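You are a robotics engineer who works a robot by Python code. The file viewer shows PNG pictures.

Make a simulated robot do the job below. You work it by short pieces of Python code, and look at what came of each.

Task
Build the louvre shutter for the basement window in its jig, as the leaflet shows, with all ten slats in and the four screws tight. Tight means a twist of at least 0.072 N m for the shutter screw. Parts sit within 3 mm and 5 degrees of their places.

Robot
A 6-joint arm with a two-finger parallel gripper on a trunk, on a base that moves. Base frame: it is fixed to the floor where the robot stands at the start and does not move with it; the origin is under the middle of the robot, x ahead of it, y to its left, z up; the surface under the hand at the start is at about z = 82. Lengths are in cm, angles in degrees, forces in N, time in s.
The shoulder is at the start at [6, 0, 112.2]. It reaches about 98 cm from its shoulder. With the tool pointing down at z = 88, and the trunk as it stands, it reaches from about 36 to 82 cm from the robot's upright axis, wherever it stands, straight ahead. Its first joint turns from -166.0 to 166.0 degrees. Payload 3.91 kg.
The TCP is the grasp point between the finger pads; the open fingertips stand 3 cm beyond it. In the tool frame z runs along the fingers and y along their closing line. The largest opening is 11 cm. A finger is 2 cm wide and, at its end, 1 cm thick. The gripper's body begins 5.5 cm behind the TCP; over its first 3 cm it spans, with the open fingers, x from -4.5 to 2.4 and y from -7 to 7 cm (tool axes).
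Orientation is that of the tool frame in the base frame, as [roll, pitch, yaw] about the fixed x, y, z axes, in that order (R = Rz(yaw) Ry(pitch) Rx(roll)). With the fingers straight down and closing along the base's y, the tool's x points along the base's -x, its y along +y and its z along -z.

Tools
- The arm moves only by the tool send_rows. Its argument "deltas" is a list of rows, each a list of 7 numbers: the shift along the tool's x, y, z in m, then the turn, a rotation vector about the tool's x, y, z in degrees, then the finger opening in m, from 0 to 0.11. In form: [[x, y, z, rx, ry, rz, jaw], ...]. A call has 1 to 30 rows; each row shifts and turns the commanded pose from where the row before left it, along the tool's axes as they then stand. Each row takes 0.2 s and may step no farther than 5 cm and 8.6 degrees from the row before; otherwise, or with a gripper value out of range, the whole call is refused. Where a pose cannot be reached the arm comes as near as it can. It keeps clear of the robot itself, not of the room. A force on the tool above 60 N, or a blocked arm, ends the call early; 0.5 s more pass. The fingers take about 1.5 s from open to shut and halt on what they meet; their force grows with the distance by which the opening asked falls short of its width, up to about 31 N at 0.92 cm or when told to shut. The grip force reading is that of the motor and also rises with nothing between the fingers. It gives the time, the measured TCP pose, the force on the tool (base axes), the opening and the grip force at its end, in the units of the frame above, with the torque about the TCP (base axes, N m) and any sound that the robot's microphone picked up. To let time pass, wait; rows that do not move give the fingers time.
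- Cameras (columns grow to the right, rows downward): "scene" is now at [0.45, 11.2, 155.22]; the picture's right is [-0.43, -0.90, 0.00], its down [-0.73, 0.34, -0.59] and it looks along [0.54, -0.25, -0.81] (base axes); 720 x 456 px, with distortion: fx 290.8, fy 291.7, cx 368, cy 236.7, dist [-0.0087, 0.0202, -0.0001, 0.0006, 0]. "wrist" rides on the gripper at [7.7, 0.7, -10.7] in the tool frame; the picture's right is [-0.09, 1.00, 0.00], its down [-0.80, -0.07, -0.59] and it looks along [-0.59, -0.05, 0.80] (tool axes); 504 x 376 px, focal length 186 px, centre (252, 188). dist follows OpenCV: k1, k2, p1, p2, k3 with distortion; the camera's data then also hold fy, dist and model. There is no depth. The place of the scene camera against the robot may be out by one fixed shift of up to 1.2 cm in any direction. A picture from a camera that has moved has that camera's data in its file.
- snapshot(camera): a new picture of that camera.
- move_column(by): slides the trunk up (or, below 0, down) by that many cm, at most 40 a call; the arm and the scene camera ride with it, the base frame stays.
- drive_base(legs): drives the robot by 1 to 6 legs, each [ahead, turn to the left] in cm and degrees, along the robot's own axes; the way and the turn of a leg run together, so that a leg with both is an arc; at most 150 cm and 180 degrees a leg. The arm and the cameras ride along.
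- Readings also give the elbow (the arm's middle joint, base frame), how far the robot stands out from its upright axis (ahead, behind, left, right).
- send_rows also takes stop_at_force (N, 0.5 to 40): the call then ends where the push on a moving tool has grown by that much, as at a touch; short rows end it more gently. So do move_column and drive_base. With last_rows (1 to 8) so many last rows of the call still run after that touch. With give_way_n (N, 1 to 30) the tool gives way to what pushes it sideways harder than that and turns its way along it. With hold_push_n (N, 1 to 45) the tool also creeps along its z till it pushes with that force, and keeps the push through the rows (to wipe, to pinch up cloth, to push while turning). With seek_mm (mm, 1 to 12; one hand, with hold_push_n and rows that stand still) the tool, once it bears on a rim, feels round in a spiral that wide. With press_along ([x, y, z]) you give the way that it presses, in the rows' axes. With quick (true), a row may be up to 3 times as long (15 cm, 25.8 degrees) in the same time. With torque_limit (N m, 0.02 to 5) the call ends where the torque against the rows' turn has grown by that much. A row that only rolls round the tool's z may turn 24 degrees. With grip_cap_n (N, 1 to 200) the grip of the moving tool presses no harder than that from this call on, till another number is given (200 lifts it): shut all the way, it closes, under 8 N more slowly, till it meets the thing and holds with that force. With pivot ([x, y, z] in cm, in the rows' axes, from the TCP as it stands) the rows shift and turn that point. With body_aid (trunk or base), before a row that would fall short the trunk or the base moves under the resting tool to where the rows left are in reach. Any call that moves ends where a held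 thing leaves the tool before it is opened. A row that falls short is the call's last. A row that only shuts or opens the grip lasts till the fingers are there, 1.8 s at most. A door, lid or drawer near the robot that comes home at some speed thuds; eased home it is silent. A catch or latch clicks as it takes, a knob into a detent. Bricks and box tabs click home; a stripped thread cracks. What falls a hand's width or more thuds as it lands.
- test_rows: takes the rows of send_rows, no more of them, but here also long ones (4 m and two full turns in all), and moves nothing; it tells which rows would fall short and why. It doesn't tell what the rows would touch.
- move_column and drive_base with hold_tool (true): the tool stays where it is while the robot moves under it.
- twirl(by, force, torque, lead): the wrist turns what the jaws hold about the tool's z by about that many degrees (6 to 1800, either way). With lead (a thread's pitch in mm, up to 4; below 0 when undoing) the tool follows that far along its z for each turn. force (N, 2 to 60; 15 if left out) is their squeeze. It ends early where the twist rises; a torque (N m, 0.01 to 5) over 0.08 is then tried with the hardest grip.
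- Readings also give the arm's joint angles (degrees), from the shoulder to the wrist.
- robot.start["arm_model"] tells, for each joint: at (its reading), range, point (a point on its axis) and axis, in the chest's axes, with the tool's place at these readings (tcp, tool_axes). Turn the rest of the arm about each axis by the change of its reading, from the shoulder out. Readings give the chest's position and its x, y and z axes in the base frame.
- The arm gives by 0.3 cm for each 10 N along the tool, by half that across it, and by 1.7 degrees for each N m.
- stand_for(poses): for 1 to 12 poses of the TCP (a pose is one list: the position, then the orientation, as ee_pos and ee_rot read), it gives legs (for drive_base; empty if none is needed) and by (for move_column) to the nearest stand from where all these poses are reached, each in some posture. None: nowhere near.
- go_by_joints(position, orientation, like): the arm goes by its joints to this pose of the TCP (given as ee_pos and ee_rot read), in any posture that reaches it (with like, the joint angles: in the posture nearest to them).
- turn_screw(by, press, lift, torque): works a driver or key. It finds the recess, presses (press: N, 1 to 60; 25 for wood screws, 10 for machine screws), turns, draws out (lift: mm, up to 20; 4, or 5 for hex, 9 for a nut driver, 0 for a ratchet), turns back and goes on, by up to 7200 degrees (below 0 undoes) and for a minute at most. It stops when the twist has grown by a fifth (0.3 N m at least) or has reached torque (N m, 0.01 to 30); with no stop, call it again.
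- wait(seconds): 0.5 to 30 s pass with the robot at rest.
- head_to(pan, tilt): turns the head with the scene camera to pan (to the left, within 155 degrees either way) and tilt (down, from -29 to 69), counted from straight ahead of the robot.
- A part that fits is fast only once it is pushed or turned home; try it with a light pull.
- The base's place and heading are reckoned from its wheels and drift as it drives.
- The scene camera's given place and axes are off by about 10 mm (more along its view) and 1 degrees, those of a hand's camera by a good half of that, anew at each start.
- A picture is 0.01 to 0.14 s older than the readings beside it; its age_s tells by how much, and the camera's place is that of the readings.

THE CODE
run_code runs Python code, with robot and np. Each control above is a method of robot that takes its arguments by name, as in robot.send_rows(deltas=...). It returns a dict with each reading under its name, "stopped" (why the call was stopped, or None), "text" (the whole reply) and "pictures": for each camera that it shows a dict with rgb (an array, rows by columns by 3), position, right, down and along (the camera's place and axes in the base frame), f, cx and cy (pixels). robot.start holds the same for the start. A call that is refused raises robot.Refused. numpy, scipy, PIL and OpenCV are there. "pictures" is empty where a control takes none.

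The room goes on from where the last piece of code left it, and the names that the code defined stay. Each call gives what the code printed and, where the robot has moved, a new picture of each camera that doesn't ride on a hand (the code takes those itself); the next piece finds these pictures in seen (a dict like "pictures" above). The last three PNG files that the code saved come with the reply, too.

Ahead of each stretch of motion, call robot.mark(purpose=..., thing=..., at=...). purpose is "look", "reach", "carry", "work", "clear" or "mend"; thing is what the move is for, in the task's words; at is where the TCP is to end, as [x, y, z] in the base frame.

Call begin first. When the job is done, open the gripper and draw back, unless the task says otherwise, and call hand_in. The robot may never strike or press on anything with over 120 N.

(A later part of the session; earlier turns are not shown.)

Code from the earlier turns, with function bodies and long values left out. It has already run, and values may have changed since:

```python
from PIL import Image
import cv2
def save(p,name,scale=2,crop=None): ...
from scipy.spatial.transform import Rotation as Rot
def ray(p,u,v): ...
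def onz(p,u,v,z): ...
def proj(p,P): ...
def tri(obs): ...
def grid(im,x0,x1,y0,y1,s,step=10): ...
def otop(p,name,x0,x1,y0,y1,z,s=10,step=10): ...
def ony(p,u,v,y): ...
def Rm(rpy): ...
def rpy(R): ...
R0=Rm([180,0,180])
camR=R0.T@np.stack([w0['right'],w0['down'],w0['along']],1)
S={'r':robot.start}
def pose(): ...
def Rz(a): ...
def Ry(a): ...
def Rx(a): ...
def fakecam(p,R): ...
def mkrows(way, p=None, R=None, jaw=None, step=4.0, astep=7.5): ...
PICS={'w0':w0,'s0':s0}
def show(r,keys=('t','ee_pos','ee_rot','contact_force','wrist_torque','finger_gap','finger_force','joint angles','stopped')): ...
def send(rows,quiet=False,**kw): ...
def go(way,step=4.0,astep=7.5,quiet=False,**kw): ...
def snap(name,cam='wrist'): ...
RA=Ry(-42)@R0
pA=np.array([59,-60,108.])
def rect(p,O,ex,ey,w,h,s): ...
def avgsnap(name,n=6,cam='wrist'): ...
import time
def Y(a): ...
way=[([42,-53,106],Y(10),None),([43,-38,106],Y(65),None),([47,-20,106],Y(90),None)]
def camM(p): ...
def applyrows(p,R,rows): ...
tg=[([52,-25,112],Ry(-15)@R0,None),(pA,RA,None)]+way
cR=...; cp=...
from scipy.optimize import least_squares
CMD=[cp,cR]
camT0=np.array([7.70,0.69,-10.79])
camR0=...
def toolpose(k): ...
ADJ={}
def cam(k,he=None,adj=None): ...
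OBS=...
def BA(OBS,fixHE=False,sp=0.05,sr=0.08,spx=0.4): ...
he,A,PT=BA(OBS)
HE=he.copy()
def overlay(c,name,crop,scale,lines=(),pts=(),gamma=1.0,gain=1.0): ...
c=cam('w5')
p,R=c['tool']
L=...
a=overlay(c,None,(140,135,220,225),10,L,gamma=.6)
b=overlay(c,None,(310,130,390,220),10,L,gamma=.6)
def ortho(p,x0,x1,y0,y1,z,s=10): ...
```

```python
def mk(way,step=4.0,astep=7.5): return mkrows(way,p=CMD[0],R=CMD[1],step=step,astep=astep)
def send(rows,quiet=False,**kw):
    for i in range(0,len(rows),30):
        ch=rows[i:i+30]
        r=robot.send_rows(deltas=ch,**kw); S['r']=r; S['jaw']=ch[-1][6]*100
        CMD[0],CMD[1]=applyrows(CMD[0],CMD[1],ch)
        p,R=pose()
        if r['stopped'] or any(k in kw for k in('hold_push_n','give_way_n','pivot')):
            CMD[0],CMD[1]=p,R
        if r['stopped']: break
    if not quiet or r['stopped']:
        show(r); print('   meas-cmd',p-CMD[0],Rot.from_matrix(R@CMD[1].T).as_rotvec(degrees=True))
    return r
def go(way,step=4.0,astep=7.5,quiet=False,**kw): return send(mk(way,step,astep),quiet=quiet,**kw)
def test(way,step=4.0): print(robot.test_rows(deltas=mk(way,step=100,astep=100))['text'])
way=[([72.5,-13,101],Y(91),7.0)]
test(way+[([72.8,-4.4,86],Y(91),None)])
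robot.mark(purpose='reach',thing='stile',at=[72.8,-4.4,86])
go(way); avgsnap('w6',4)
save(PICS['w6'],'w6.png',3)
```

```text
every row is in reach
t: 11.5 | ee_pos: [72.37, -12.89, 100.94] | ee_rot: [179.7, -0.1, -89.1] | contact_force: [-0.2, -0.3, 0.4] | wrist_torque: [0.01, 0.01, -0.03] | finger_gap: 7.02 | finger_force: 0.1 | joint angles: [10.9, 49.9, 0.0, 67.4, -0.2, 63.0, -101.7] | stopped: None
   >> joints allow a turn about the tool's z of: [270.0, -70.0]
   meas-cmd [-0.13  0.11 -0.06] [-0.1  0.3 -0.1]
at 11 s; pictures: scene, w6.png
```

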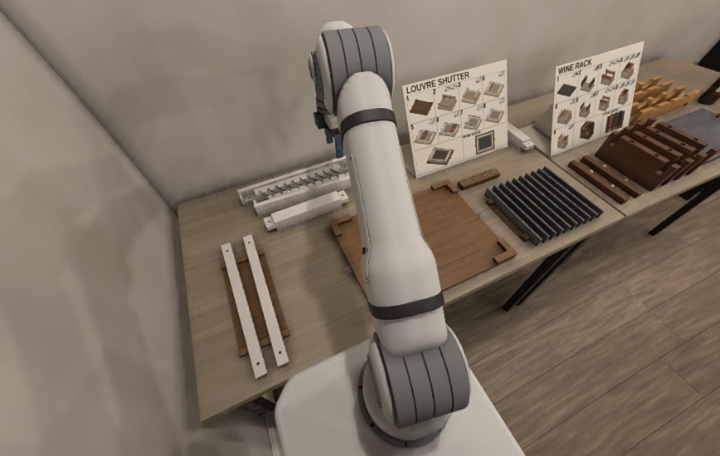

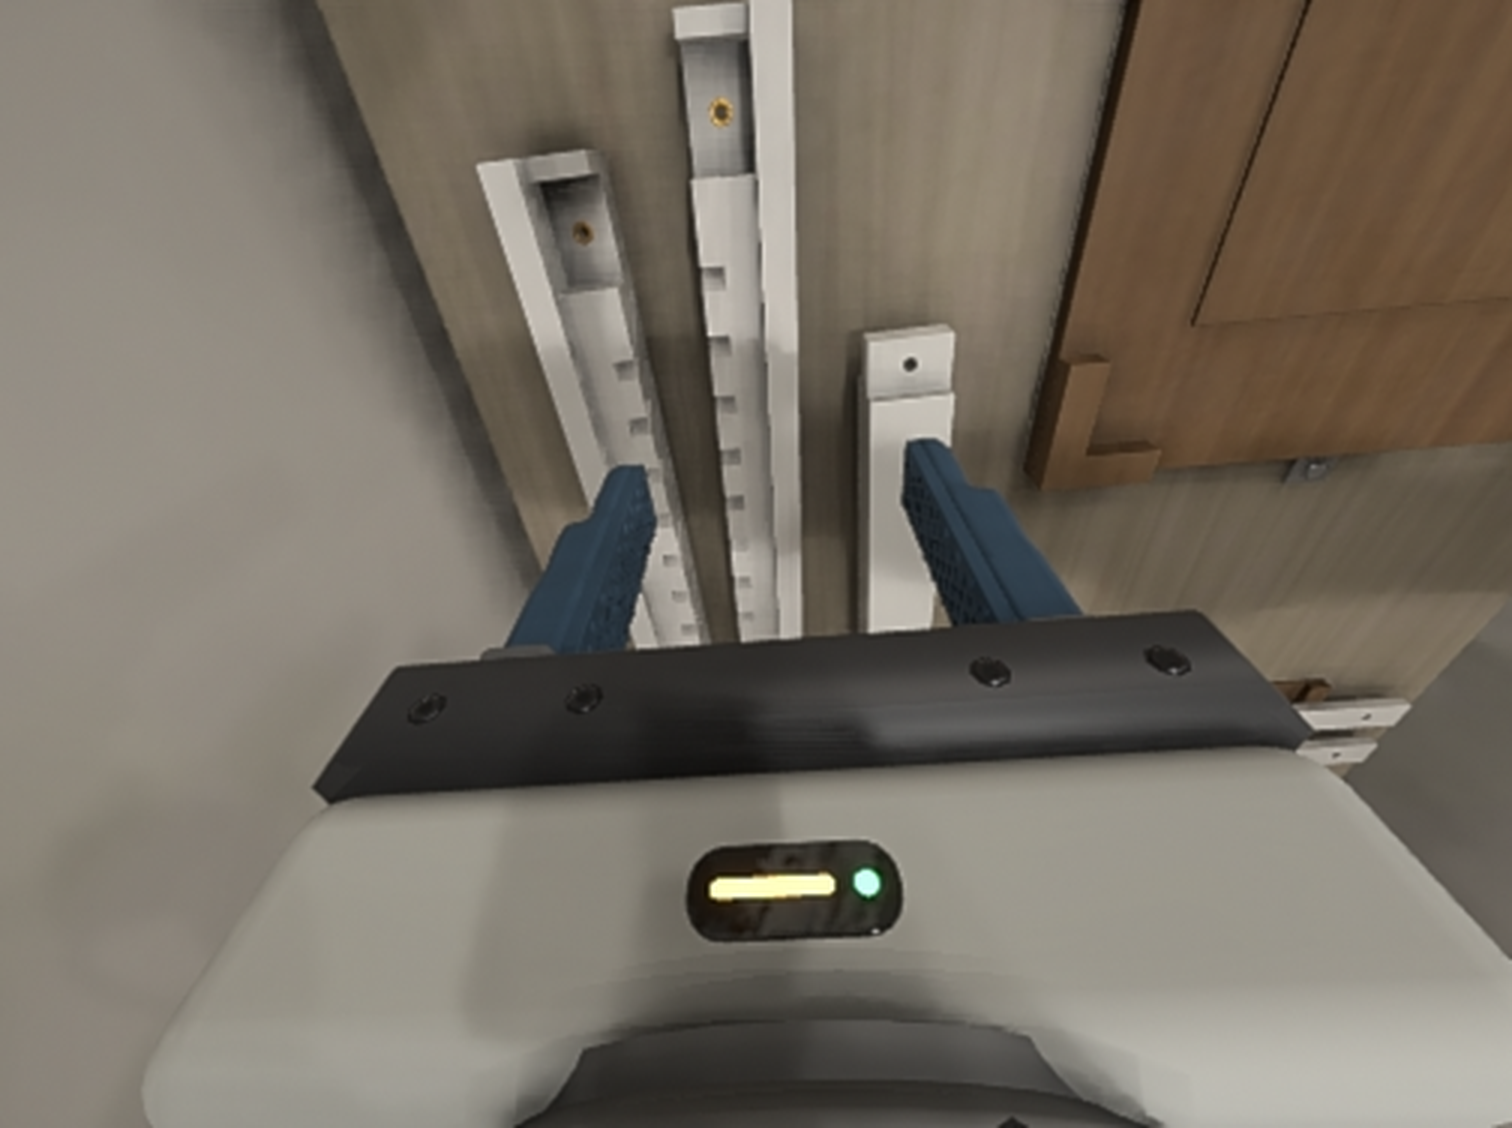

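```python
from scipy import ndimage as ndi
def T3(x,y,z,yaw):
    M=np.eye(4); M[:3,:3]=Rz(yaw); M[:3,3]=[x,y,z]; return M
def app(M,P): return np.asarray(P,float)@M[:3,:3].T+M[:3,3]
def loop(pts): return [(pts[i],pts[(i+1)%len(pts)]) for i in range(len(pts))]
def rectE(x0,x1,y0,y1,z): return loop([(x0,y0,z),(x1,y0,z),(x1,y1,z),(x0,y1,z)])
def bx(x0,x1,y0,y1,z0,z1): return (np.array([min(x0,x1),min(y0,y1),min(z0,z1)]),np.array([max(x0,x1),max(y0,y1),max(z0,z1)]))
Q=dict(zt=82.1,jx=40.6,jy=-25.65,jyaw=0.1,ja=20.05,jb=14.95,jw=2.0,jly=4.8,jlx=4.0,jzp=1.2,jzb=2.7,jcx=10.9,jcy=14.0,jzc=1.5,
  sL=20.,sW=4.1,sH=4.5,stw=1.45,shc=3.8,ste=0.8,sLc=15.2,shp=1.9,
  rL=10.9,rW=2.0,rH=4.4,rT=13.6,rz0=1.9,rz1=3.3,
  Nx=72.9,Ny=-4.4,Nyaw=1.0,Fx=80.3,Fy=-0.7,Fyaw=1.5,R1x=65.2,R1y=0.75,R1yaw=1.7)
def jigM(q):
    a,b,w=q['ja'],q['jb'],q['jw']; E=[];B=[bx(-b-w,b+w,-a-w,a+w,0,q['jzp']),bx(-q['jcx'],q['jcx'],-q['jcy'],q['jcy'],0,q['jzc'])]
    for sx in(-1,1):
        for sy in(-1,1):
            z=q['jzb']; pts=[(b+w,a+w),(b+w,a-q['jly']),(b,a-q['jly']),(b,a),(b-q['jlx'],a),(b-q['jlx'],a+w)]
            E+=loop([(sx*x,sy*y,z) for x,y in pts])
            B+=[bx(sx*b,sx*(b+w),sy*(a-q['jly']),sy*(a+w),0,z),bx(sx*(b-q['jlx']),sx*(b+w),sy*a,sy*(a+w),0,z)]
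    E+=[((s*(b+w),-a+q['jly'],q['jzp']),(s*(b+w),a-q['jly'],q['jzp'])) for s in(-1,1)]
    E+=[((-b+q['jlx'],s*(a+w),q['jzp']),(b-q['jlx'],s*(a+w),q['jzp'])) for s in(-1,1)]
    return E,B
def stileM(q,s):
    # long axis = local y, s=+1: comb on +x side
    L,W,H,tw,hc,te,Lc,hp=[q[k] for k in('sL','sW','sH','stw','shc','ste','sLc','shp')]
    xo,xw,xi=-s*W/2,s*(tw-W/2),s*W/2
    E=rectE(xo,xw,-L,L,H)+[((xi,-Lc,hc),(xi,Lc,hc))]
    B=[bx(xo,xw,-L,L,0,H),bx(xw,xi,-Lc,Lc,0,hc),bx(xw,xi,-L,L,0,hp)]
    for e in(-1,1):
        E+=[((xw,e*Lc,hc),(xi,e*Lc,hc)),((xw,e*L,hc),(xi,e*L,hc)),((xw,e*(L-te),hc),(xi,e*(L-te),hc)),((xi,e*L,hc),(xi,e*(L-te),hc)),((xi,e*Lc,hp),(xi,e*(L-te),hp))]
        E+=[((xo,e*L,0),(xo,e*L,H)),((xi,e*L,0),(xi,e*L,hc))]
        B+=[bx(xw,xi,e*L,e*(L-te),0,hc)]
    return E,B
def railM(q):
    L,W,H,T_,z0,z1=[q[k] for k in('rL','rW','rH','rT','rz0','rz1')]
    E=rectE(-W,W,-L,L,H); B=[bx(-W,W,-L,L,0,H),bx(-W,W,-T_,T_,z0,z1)]
    for e in(-1,1): E+=[((-W,e*T_,z1),(W,e*T_,z1)),((-W,e*L,z1),(-W,e*T_,z1)),((W,e*L,z1),(W,e*T_,z1))]
    return E,B
OBJ={'jig':lambda q:(T3(q['jx'],q['jy'],q['zt'],q['jyaw']),*jigM(q)),
     'SN':lambda q:(T3(q['Nx'],q['Ny'],q['zt'],q['Nyaw']),*stileM(q,1)),
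     'SF':lambda q:(T3(q['Fx'],q['Fy'],q['zt'],q['Fyaw']),*stileM(q,-1)),
     'R1':lambda q:(T3(q['R1x'],q['R1y'],q['zt'],q['R1yaw']),*railM(q))}
def edges(q,o):
    M,E,B=OBJ[o](q); return app(M,np.array(E,float))
def occluded(q,objs,o,P):
    hid=np.zeros(len(P),bool)
    for ob in objs:
        M,E,B=OBJ[ob](q); Mi=np.linalg.inv(M); a=app(Mi,o); d=app(Mi,P)-a
        d[np.abs(d)<1e-9]=1e-9
        for lo,hi in B:
            t0=(lo+0.04-a)/d; t1=(hi-0.04-a)/d
            tn=np.minimum(t0,t1).max(1); tf=np.maximum(t0,t1).min(1)
            hid|=(tn<tf)&(tn<0.999)&(tf>0)
    return hid
GAP={k:11. for k in('w0','w1','w2','w3','w4','w5')}; GAP['w6']=7.02
def gmask(k):
    m=np.zeros((376,504),np.uint8)
    cv2.fillPoly(m,[np.array([(0,376),(45,360),(100,262),(98,250),(120,217),(400,200),(428,214),(440,248),(504,318),(504,376)])],1)
    c=cam(k); p,R=c['tool']; g=GAP[k]/2
    for s in(-1,1):
        for z0,z1,t in((3.15,0,1.25),(0.6,-6,2.0)):
            P=np.array([p+R@np.array([x,s*y,z]) for x in(-1.15,1.15) for y in(g-0.15,g+t) for z in(z0,z1)])
            cv2.fillConvexPoly(m,cv2.convexHull(np.round(proj(c,P)).astype(np.int32)),1)
    return cv2.dilate(m,np.ones((3,3),np.uint8))>0
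def findedges(k,q,objs,win,occl=None,minc=4):
    c=cam(k); img=c['rgb'].astype(np.float32); m=gmask(k); out=[]
    for o in objs:
        E=edges(q,o); idx=[];ts=[]
        for i,(a,b) in enumerate(E):
            if min((a-c['position'])@c['along'],(b-c['position'])@c['along'])<0.5: n=int(np.linalg.norm(b-a)*5)
            else: n=min(200,int(np.linalg.norm(np.diff(proj(c,[a,b]),axis=0))/1.5))
            if n<3: continue
            t=(np.arange(1,n)/n); t=t[(t*n>0.9)&((1-t)*n>0.9)]; idx+=[i]*len(t); ts+=list(t)
        if not idx: continue
        idx=np.array(idx);ts=np.array(ts); D=E[idx,1]-E[idx,0]; P=E[idx,0]+ts[:,None]*D
        uv=proj(c,P); tn=proj(c,P+D*1e-3)-uv; tn/=np.linalg.norm(tn,axis=1)[:,None]+1e-12; nr=np.stack([-tn[:,1],tn[:,0]],1)
        ok=((P-c['position'])@c['along']>2)&(uv[:,0]>2)&(uv[:,0]<502)&(uv[:,1]>2)&(uv[:,1]<374)
        ok[ok]&=~m[uv[ok,1].astype(int),uv[ok,0].astype(int)]
        ok&=~occluded(q,occl or objs,c['position'],P)
        if not ok.any(): continue
        idx,ts,uv,tn,nr=idx[ok],ts[ok],uv[ok],tn[ok],nr[ok]
        s=np.arange(-win-1,win+1.01,0.125); prof=0
        for dt in(-0.7,0,0.7):
            G=(uv[:,None,:]+s[None,:,None]*nr[:,None,:]+dt*tn[:,None,:]-0.5).astype(np.float32)
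            prof=prof+cv2.remap(img,G[...,0],G[...,1],cv2.INTER_CUBIC,borderMode=cv2.BORDER_REPLICATE)/3
        g=np.linalg.norm(prof[:,12:]-prof[:,:-12],axis=2)/1.7; sc=s[6:-6]
        g=ndi.gaussian_filter1d(g,1.5,axis=1)
        lm=np.zeros_like(g,bool); lm[:,1:-1]=(g[:,1:-1]>=g[:,2:])&(g[:,1:-1]>g[:,:-2])
        sco=np.where(lm,g*np.exp(-0.5*(sc/win)**2),0); j=sco.argmax(1); gj=g[np.arange(len(j)),j]
        ok=(sco.max(1)>0)&(gj>minc)
        if ok.any(): out.append((k,o,idx[ok],ts[ok],(uv+sc[j][:,None]*nr)[ok],nr[ok],np.minimum(1,gj[ok]/25)))
    return out
FING=[(11.,-1,1,(190.8,157.2)),(11.,-1,-1,(196.6,176.0)),(11.,1,1,(327.3,145.2)),(11.,1,-1,(324.3,165.5)),
      (7.02,-1,1,(644/3,467/3)),(7.02,-1,-1,(657/3,521/3)),(7.02,1,1,(906/3,443/3)),(7.02,1,-1,(902/3,501/3))]
def fit(VO,free,wins=(2.5,1.5,1.0),fitHE=False,fitADJ=True,pts={},prior={},sp=0.05,sr=0.08,spx=1.0,occl=None,verbose=True,minc=4):
    global HE
    views=list(VO)
    for win in wins:
        M=[m for k in views for m in findedges(k,Q,VO[k],win,occl=(occl and occl+list(VO[k])),minc=minc)]
        objs=sorted({m[1] for m in M}); nf=len(free); nh=7*fitHE; na=6*len(views)*fitADJ
        names=list(pts); X0=[tri([(cam(k),u/3,v/3) for k,(u,v) in pts[n].items()])[0] for n in names]
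        x0=np.r_[[Q[f] for f in free],HE if fitHE else [],np.ravel([ADJ.get(k,np.zeros(6)) for k in views]) if fitADJ else [],np.ravel(X0)]
        def un(x):
            q=dict(Q); q.update(zip(free,x[:nf])); he=x[nf:nf+nh] if fitHE else HE
            A=x[nf+nh:nf+nh+na].reshape(-1,6) if fitADJ else np.array([ADJ.get(k,np.zeros(6)) for k in views])
            return q,he,A,x[nf+nh+na:].reshape(-1,3)
        def rob(r,s): return np.sign(r)*s*np.sqrt(np.log1p((r/s)**2))
        def f(x,raw=False):
            q,he,A,X=un(x); C={k:cam(k,he,A[i]) for i,k in enumerate(views)}; EE={o:edges(q,o) for o in objs}; r=[];rw=[]
            for k,o,idx,ts,uv,nr,w in M:
                E=EE[o]; e=((proj(C[k],E[idx,0]+ts[:,None]*(E[idx,1]-E[idx,0]))-uv)*nr).sum(1); rw.append(e)
                cnt=np.bincount(idx)[idx]
                r.append(rob(e,0.4)*w/spx/np.sqrt(1+cnt/30)*2)
            if raw: return rw
            for n,P in zip(names,X):
                for k,uv in pts[n].items(): r.append(rob((proj(C[k],P)[0]-np.array(uv)/3),0.6)/0.35)
            if fitADJ: r.append((A/np.array([sp]*3+[sr]*3)).ravel())
            if fitHE:
                r.append(he/np.array([.5,.5,.5,.6,.6,.6,.1])); c=C[views[0]]; p,R=c['tool']
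                for g,sy,sx,uv in FING: r.append((proj(c,p+R@np.array([sx*0.92,sy*g/2,3.0]))[0]-uv)/1.0)
            r.append(np.array([(q[n]-prior[n][0])/prior[n][1] if n in prior else (q[n]-Q[n])/1.0 for n in free]))
            return np.concatenate(r)
        s=least_squares(f,x0,method='lm',max_nfev=12*len(x0)+50,diff_step=None)
        q,he,A,X=un(s.x); rw=f(s.x,True); Q.update(q); HE=np.array(he); ADJ.update(dict(zip(views,A)))
    sd=np.sqrt(np.diag(np.linalg.inv(s.jac.T@s.jac)))
    if verbose:
        print('  '.join(f'{n}={Q[n]:.2f}({e:.2f})' for n,e in zip(free,sd)))
        if fitHE: print('HE',HE,sd[nf:nf+7])
        print('  '.join(f'{m[0]}/{m[1]}:n{len(e)} med{np.median(np.abs(e)):.2f}' for m,e in zip(M,rw)))
        if fitADJ: print({k:a for k,a in zip(views,A)})
    return dict(zip(names,X))
def draw(k,objs,name,crop=(0,0,504,230),scale=3.4,gamma=0.8,pts=()):
    c=cam(k); im=overlay(c,None,crop,scale,gamma=gamma,pts=pts)
    for o in objs:
        for a,b in edges(Q,o):
            P=np.linspace(a,b,max(3,int(np.linalg.norm(b-a)*scale*1.2))); ok=((P-c['position'])@c['along']>1)&~occluded(Q,objs,c['position'],P)
            for u,v in (proj(c,P[ok])-np.array(crop[:2]))*scale:
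                if 0<=u<im.shape[1] and 0<=v<im.shape[0]: im[int(v),int(u)]=(255,0,0) if o not in('jig',) else (0,255,255)
    if name: Image.fromarray(im).save(name)
    return im
OBS['pFL']['w6']=(1195,325); OBS['r1h1']['w6']=(910,364); OBS['SFh1']['w6']=(583,233); OBS['FLo']['w6']=(1041,490); OBS['SFc']['w6']=(476,164); del OBS['FLi']['w0']
he,A,PT=BA(OBS); HE=he.copy(); ADJ.update(A)
ALL=['jig','SN','SF','R1']
draw('w6',ALL,'d1.png');draw('w1',ALL,'d2.png');draw('w0',ALL,'d3.png')
```

```text
he [-0.01 -0.45 -0.65 -0.05 -0.54  0.49  0.12] +- [0.12 0.09 0.16 0.1  0.15 0.09 0.45]
FLo [57.35 -3.72 84.87] [('w0', [0.2, 0.1]), ('w1', [-0.2, -0.2]), ('w3', [-0.5, 0.2]), ('w5', [0.2, 0.6]), ('w6', [0.3, 0.1])]
FLi [55.93 -5.02 83.55] [('w1', [0.1, 0.2]), ('w3', [0.2, -0.3]), ('w5', [-0.1, -0.3])]
FRo [ 57.58 -47.65  84.72] [('w0', [-0.1, 0.1]), ('w1', [0.3, -0.2]), ('w3', [0.1, 0.1]), ('w4', [-0.1, -0.2])]
FRi [ 55.54 -45.61  84.86] [('w0', [0.0, 0.2]), ('w1', [0.0, -0.2]), ('w3', [-0.1, 0.5]), ('w4', [0.3, -0.2])]
pFL [ 51.41 -11.79  83.83] [('w0', [-0.2, -0.2]), ('w1', [-0.4, 0.2]), ('w3', [0.1, -0.5]), ('w5', [-0.1, 0.7]), ('w6', [-0.1, 0.0])]
pFR [ 51.57 -39.63  83.57] [('w0', [0.3, -0.0]), ('w1', [-0.6, 0.0]), ('w3', [-0.2, 0.4]), ('w4', [0.5, 0.2])]
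pNR [ 29.73 -39.73  83.42] [('w3', [0.2, -0.2]), ('w4', [-0.5, -0.1])]
leafL [ 64.53 -39.27  82.79] [('w0', [-0.0, -0.7]), ('w1', [0.1, 0.1]), ('w3', [-0.2, 0.3]), ('w4', [-0.0, 0.1])]
leafR [ 64.87 -81.24  82.97] [('w1', [-0.0, -0.0]), ('w2', [-0.2, 0.3]), ('w3', [0.4, -0.4])]
r1h1 [ 65.5  -11.62  85.49] [('w0', [-0.0, 0.1]), ('w1', [-0.0, 0.1]), ('w5', [0.2, 0.0]), ('w6', [-0.0, -0.0])]
r1h2 [64.8  12.98 85.48] [('w0', [-0.0, 0.0]), ('w1', [-0.0, -0.0])]
c1h [60.58 20.29 84.11] [('w0', [-0.0, -0.1]), ('w1', [0.0, 0.1])]
SFh1 [ 79.89 -18.07  84.12] [('w0', [-0.1, -0.2]), ('w1', [-0.1, -0.0]), ('w5', [0.0, 0.4]), ('w6', [-0.1, -0.1])]
SFh2 [79.05 16.41 83.97] [('w0', [-0.0, 0.1]), ('w1', [0.0, -0.1])]
r2h [ 60.04 -85.79  85.94] [('w2', [0.1, -0.2]), ('w3', [-0.2, 0.2])]
tip [ 83.7  -29.42  81.97] [('w1', [0.1, 0.1]), ('w5', [0.1, -0.1])]
tabR [ 40.65 -48.97  82.8 ] [('w3', [-0.0, 0.0]), ('w4', [0.0, -0.0])]
tabL [40.54 -2.59 82.68] [('w0', [0.0, 0.1]), ('w5', [0.1, -0.0])]
SFc [ 82.66 -20.79  86.49] [('w1', [0.3, 0.1]), ('w2', [0.2, -0.3]), ('w5', [-0.2, -0.4]), ('w6', [-0.0, 0.1])]
SNe [ 74.5  -24.52  85.89] [('w1', [0.8, -0.2]), ('w2', [0.0, 0.1]), ('w5', [-0.0, -0.3])]
{'w0': array([-0.  ,  0.01, -0.02,  0.04,  0.01, -0.01]), 'w1': array([ 0.01, -0.02, -0.01, -0.03, -0.01, -0.  ]), 'w2': array([-0.01,  0.01, -0.  , -0.  ,  0.01,  0.06]), 'w3': array([ 0.01, -0.01,  0.02, -0.03,  0.01, -0.01]), 'w4': array([-0.01, -0.  , -0.02,  0.01,  0.  ,  0.01]), 'w5': array([-0.01, -0.  ,  0.03,  0.02, -0.01, -0.05]), 'w6': array([ 0.01,  0.01,  0.01,  0.01, -0.01,  0.01])}
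at 11 s; pictures: d1.png, d2.png, d3.png
```

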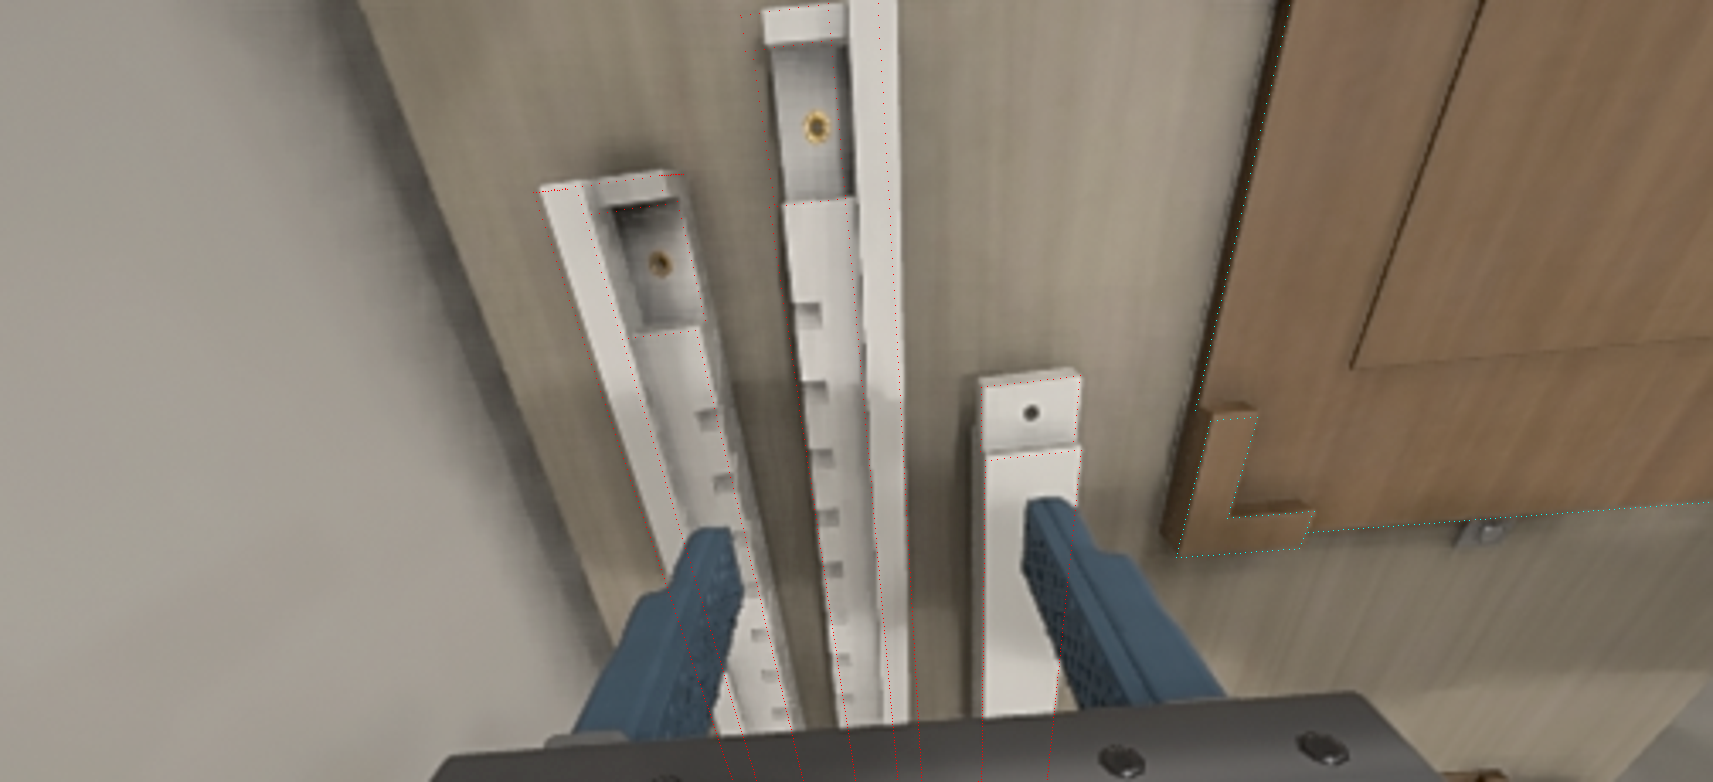

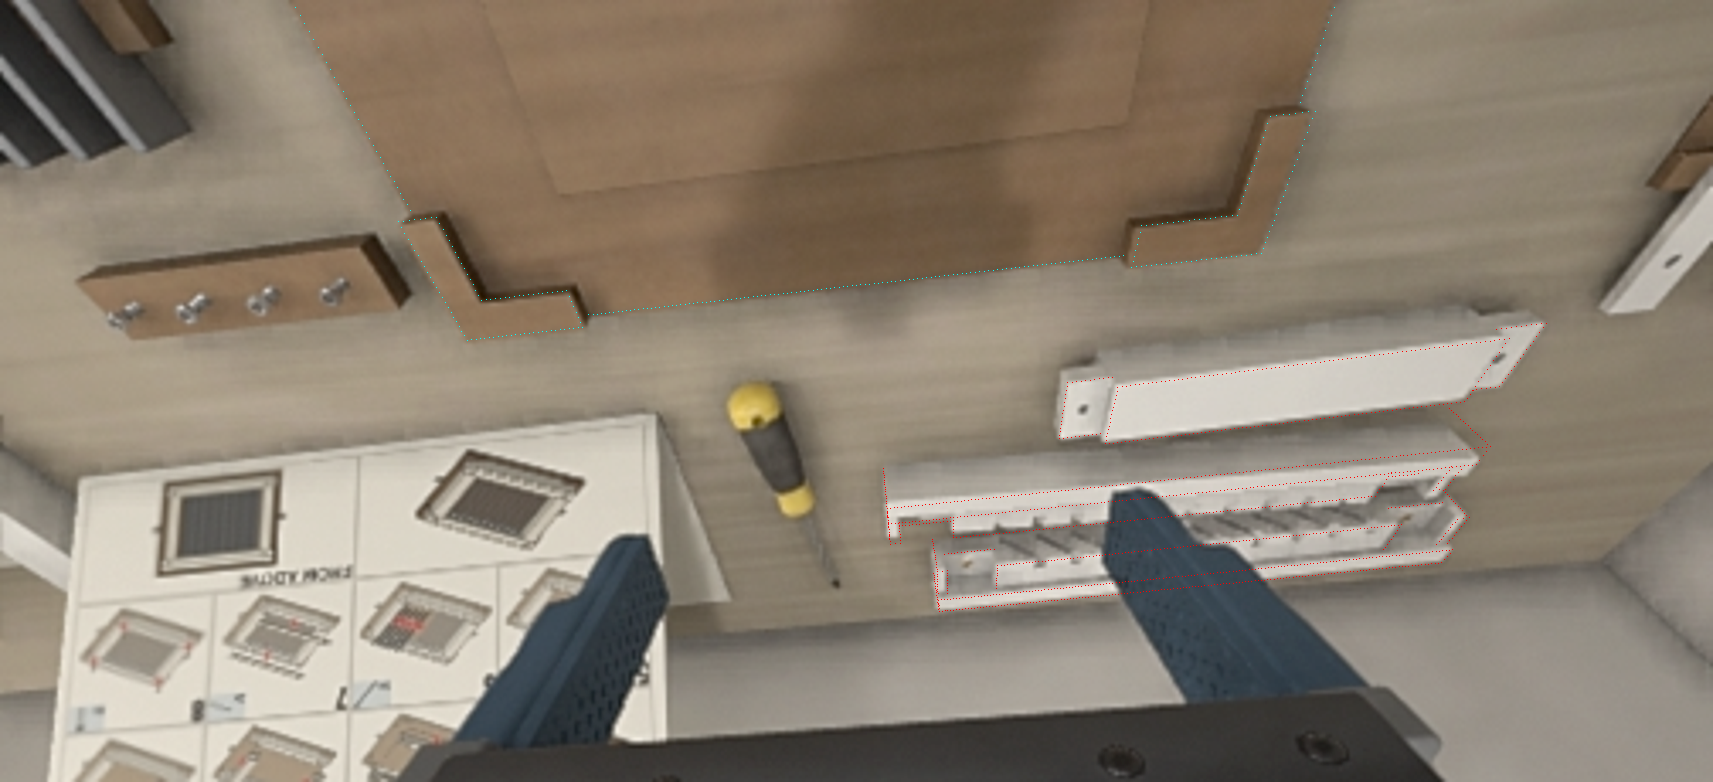

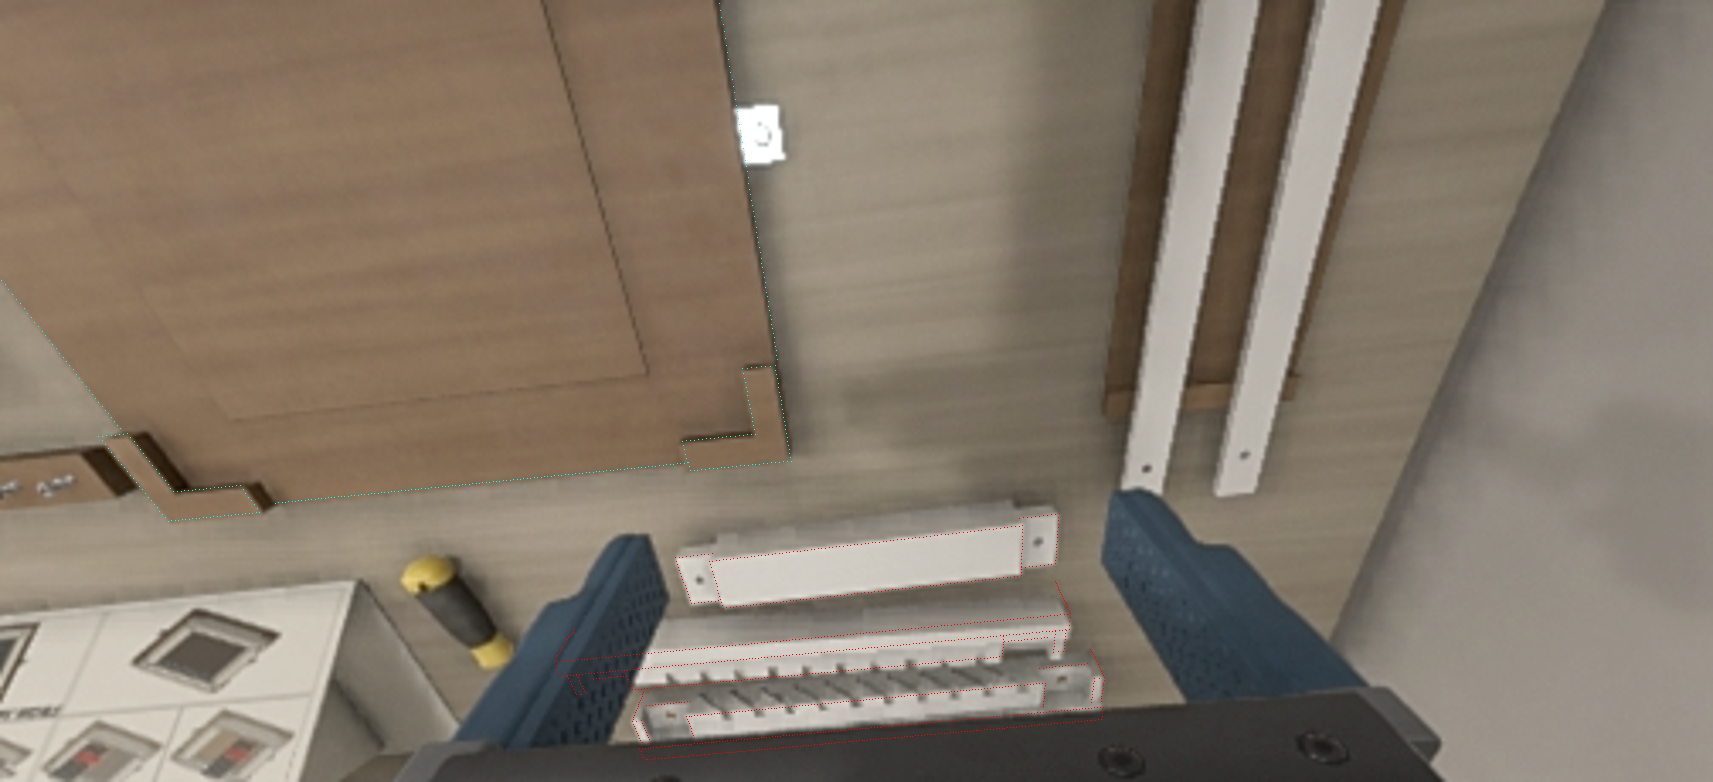

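```python
Q.update(Nyaw=-1.0,Nx=72.95,stw=1.55,sW=4.0,jly=5.0)
VO={'w0':ALL,'w1':ALL,'w2':['SN','SF'],'w3':['jig'],'w4':['jig'],'w5':ALL,'w6':ALL}
PTS={k:v for k,v in OBS.items() if k in('pFL','pFR','pNR','leafL','leafR','r1h1','SFh1','tabR','r2h')}
t0=time.time()
PT=fit(VO,list(Q),wins=(2.5,1.5,1.0),fitHE=True,pts=PTS); print(PT,time.time()-t0)
draw('w6',ALL,'d1.png',(130,0,400,230),5);draw('w5',ALL,'d2.png');draw('w4',ALL,'d3.png')
```

```text
zt=81.68(0.36)  jx=40.65(0.04)  jy=-25.89(0.03)  jyaw=0.34(0.07)  ja=20.02(0.02)  jb=15.04(0.02)  jw=1.95(0.01)  jly=5.03(0.02)  jlx=4.03(0.02)  jzp=1.34(0.35)  jzb=2.74(0.35)  jcx=10.90(1.00)  jcy=14.00(1.00)  jzc=1.50(1.00)  sL=20.04(0.03)  sW=4.05(0.01)  sH=4.35(0.35)  stw=1.44(0.01)  shc=3.55(0.35)  ste=0.79(0.01)  sLc=15.20(0.03)  shp=1.95(0.35)  rL=10.96(0.03)  rW=2.02(0.01)  rH=4.15(0.35)  rT=13.56(0.03)  rz0=1.90(1.00)  rz1=3.31(0.35)  Nx=73.09(0.05)  Ny=-4.48(0.05)  Nyaw=-1.04(0.08)  Fx=80.15(0.06)  Fy=-0.87(0.05)  Fyaw=1.68(0.09)  R1x=65.13(0.05)  R1y=0.64(0.05)  R1yaw=1.97(0.09)
HE [-0.02 -0.54 -0.19 -0.02 -0.42  0.38 -0.03] [0.04 0.03 0.06 0.04 0.06 0.07 0.1 ]
w0/jig:n346 med0.13  w0/SN:n242 med0.13  w0/SF:n94 med0.13  w0/R1:n171 med0.13  w1/jig:n393 med0.13  w1/SN:n311 med0.13  w1/SF:n215 med0.13  w1/R1:n219 med0.12  w2/SN:n97 med0.13  w2/SF:n157 med0.12  w3/jig:n309 med0.13  w4/jig:n383 med0.13  w5/jig:n404 med0.12  w5/SN:n208 med0.12  w5/SF:n227 med0.12  w5/R1:n24 med0.12  w6/jig:n260 med0.12  w6/SN:n384 med0.13  w6/SF:n231 med0.12  w6/R1:n103 med0.12
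{'w0': array([-0.  ,  0.02,  0.01, -0.03,  0.01, -0.05]), 'w1': array([ 0.01, -0.03, -0.01,  0.01, -0.03, -0.01]), 'w2': array([-0.08,  0.01, -0.07, -0.02,  0.08,  0.1 ]), 'w3': array([ 0.09,  0.  ,  0.03, -0.04, -0.1 , -0.02]), 'w4': array([ 0.  ,  0.01,  0.02, -0.  ,  0.02,  0.05]), 'w5': array([-0.03, -0.01,  0.04, -0.02, -0.01, -0.04]), 'w6': array([ 0.01, -0.  , -0.02, -0.  ,  0.03, -0.02])}
{'pFL': array([ 51.43, -11.88,  83.33]), 'pFR': array([ 51.57, -39.74,  83.26]), 'pNR': array([ 29.77, -39.86,  82.97]), 'leafL': array([ 64.52, -39.33,  82.43]), 'leafR': array([ 65.05, -81.36,  82.53]), 'r1h1': array([ 65.54, -11.69,  84.99]), 'SFh1': array([ 79.95, -18.13,  83.64]), 'r2h': array([ 60.43, -86.25,  85.23]), 'tabR': array([ 40.73, -49.08,  82.34])} 17.65941095352173
at 11 s; pictures: d1.png, d2.png, d3.png
```

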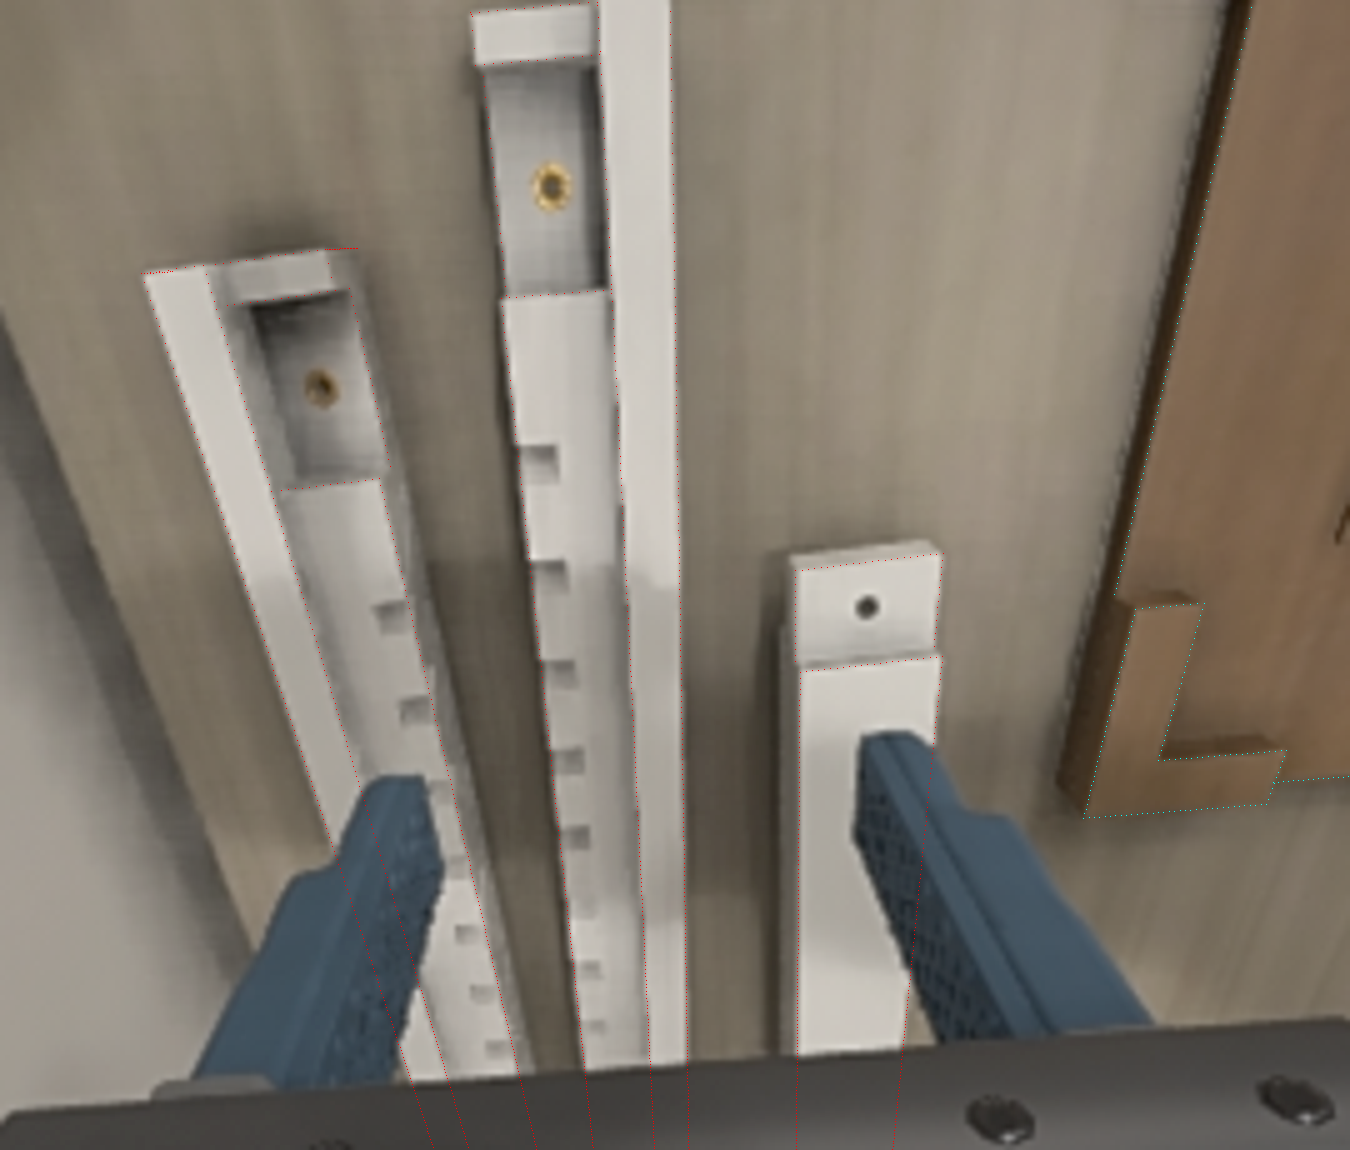

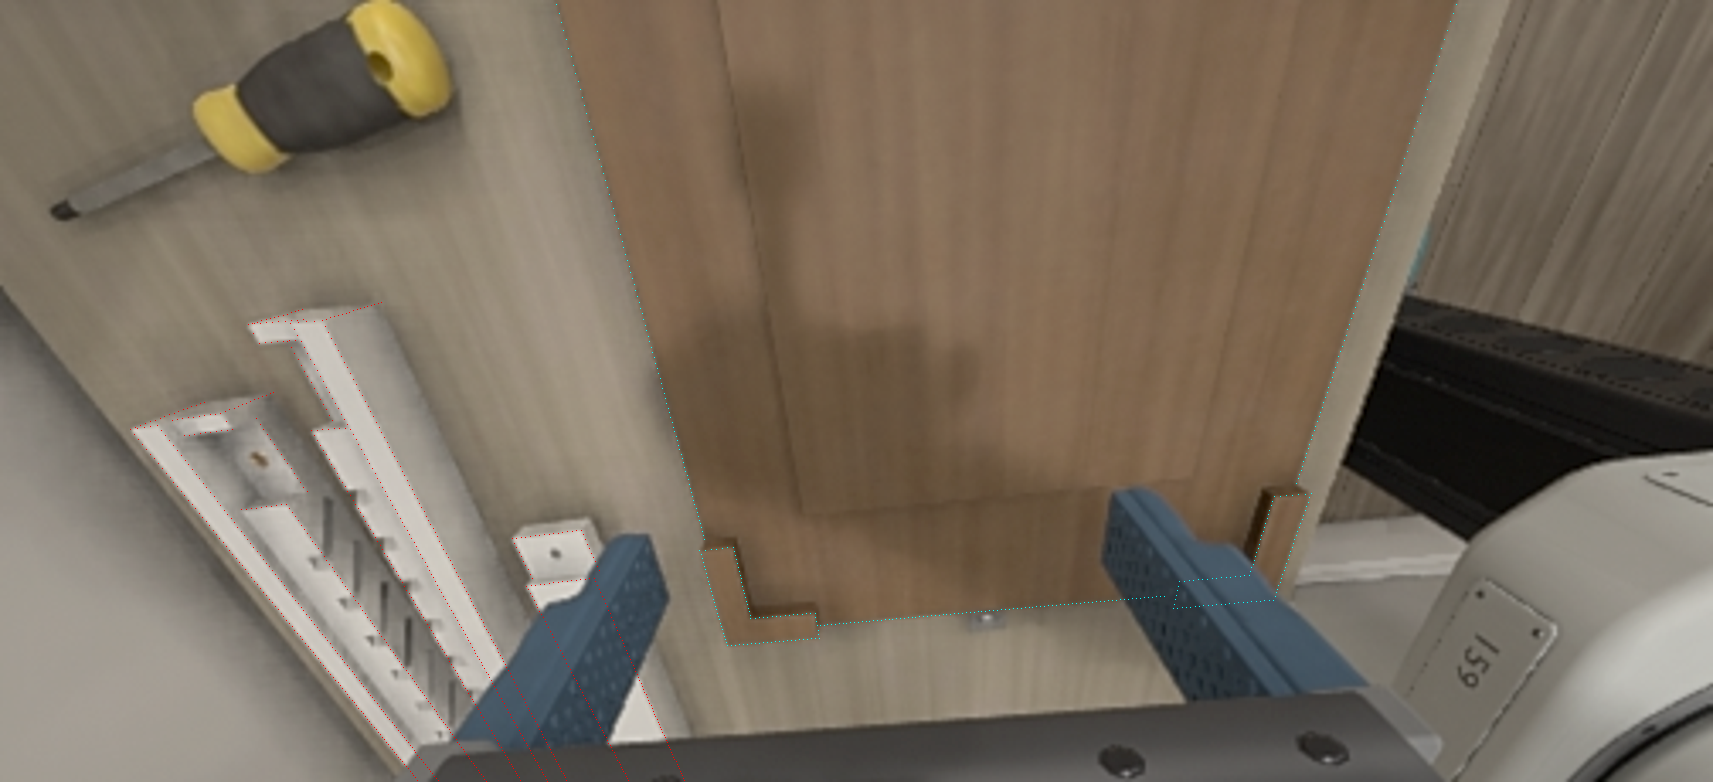

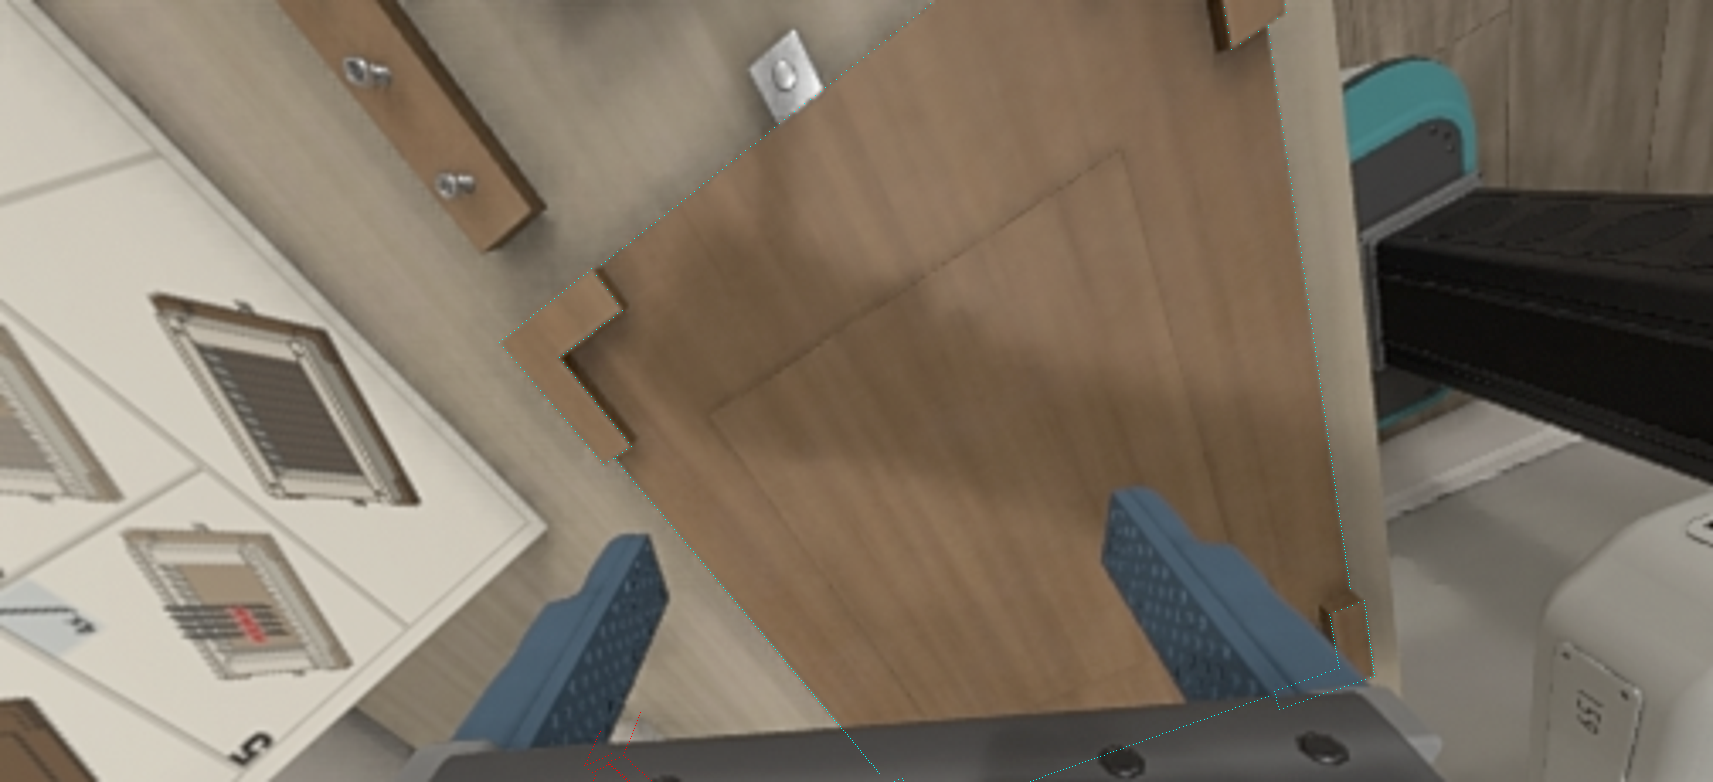

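```python
dz=82.0-Q['zt']
for k in('jzp','jzb','sH','shc','shp','rH','rz1'): Q[k]-=dz
Q['zt']=82.0; Q['jzc']=1.25; Q['rz0']=1.6
g1=np.array([Q['Nx'],Q['Ny'],86.0]); Rg=Y(90+Q['Nyaw'])
robot.mark(purpose='reach',thing='stile',at=list(g1))
go([(g1+[0,0,5],Rg,5.6),(g1,Rg,5.6,2.0)]); avgsnap('w7',4); GAP['w7']=S['r']['finger_gap']
draw('w7',ALL,'d1.png',(100,0,400,230),5)
otop(cam('w6'),'o1.png',70,84,-26,6,85.22,50,2)
```

```text
t: 13.5 | ee_pos: [72.92, -4.42, 86.03] | ee_rot: [-180.0, -0.2, -90.8] | contact_force: [-0.1, 0.1, -0.8] | wrist_torque: [-0.04, 0.04, -0.03] | finger_gap: 5.62 | finger_force: 0.1 | joint angles: [3.7, 61.1, 0.0, 70.4, -0.4, 48.4, -92.6] | stopped: None
   >> joints allow a turn about the tool's z of: [260.0, -80.0]
   meas-cmd [-0.17  0.06  0.03] [-0.2   0.    0.24]
at 14 s; pictures: scene, d1.png, o1.png
```

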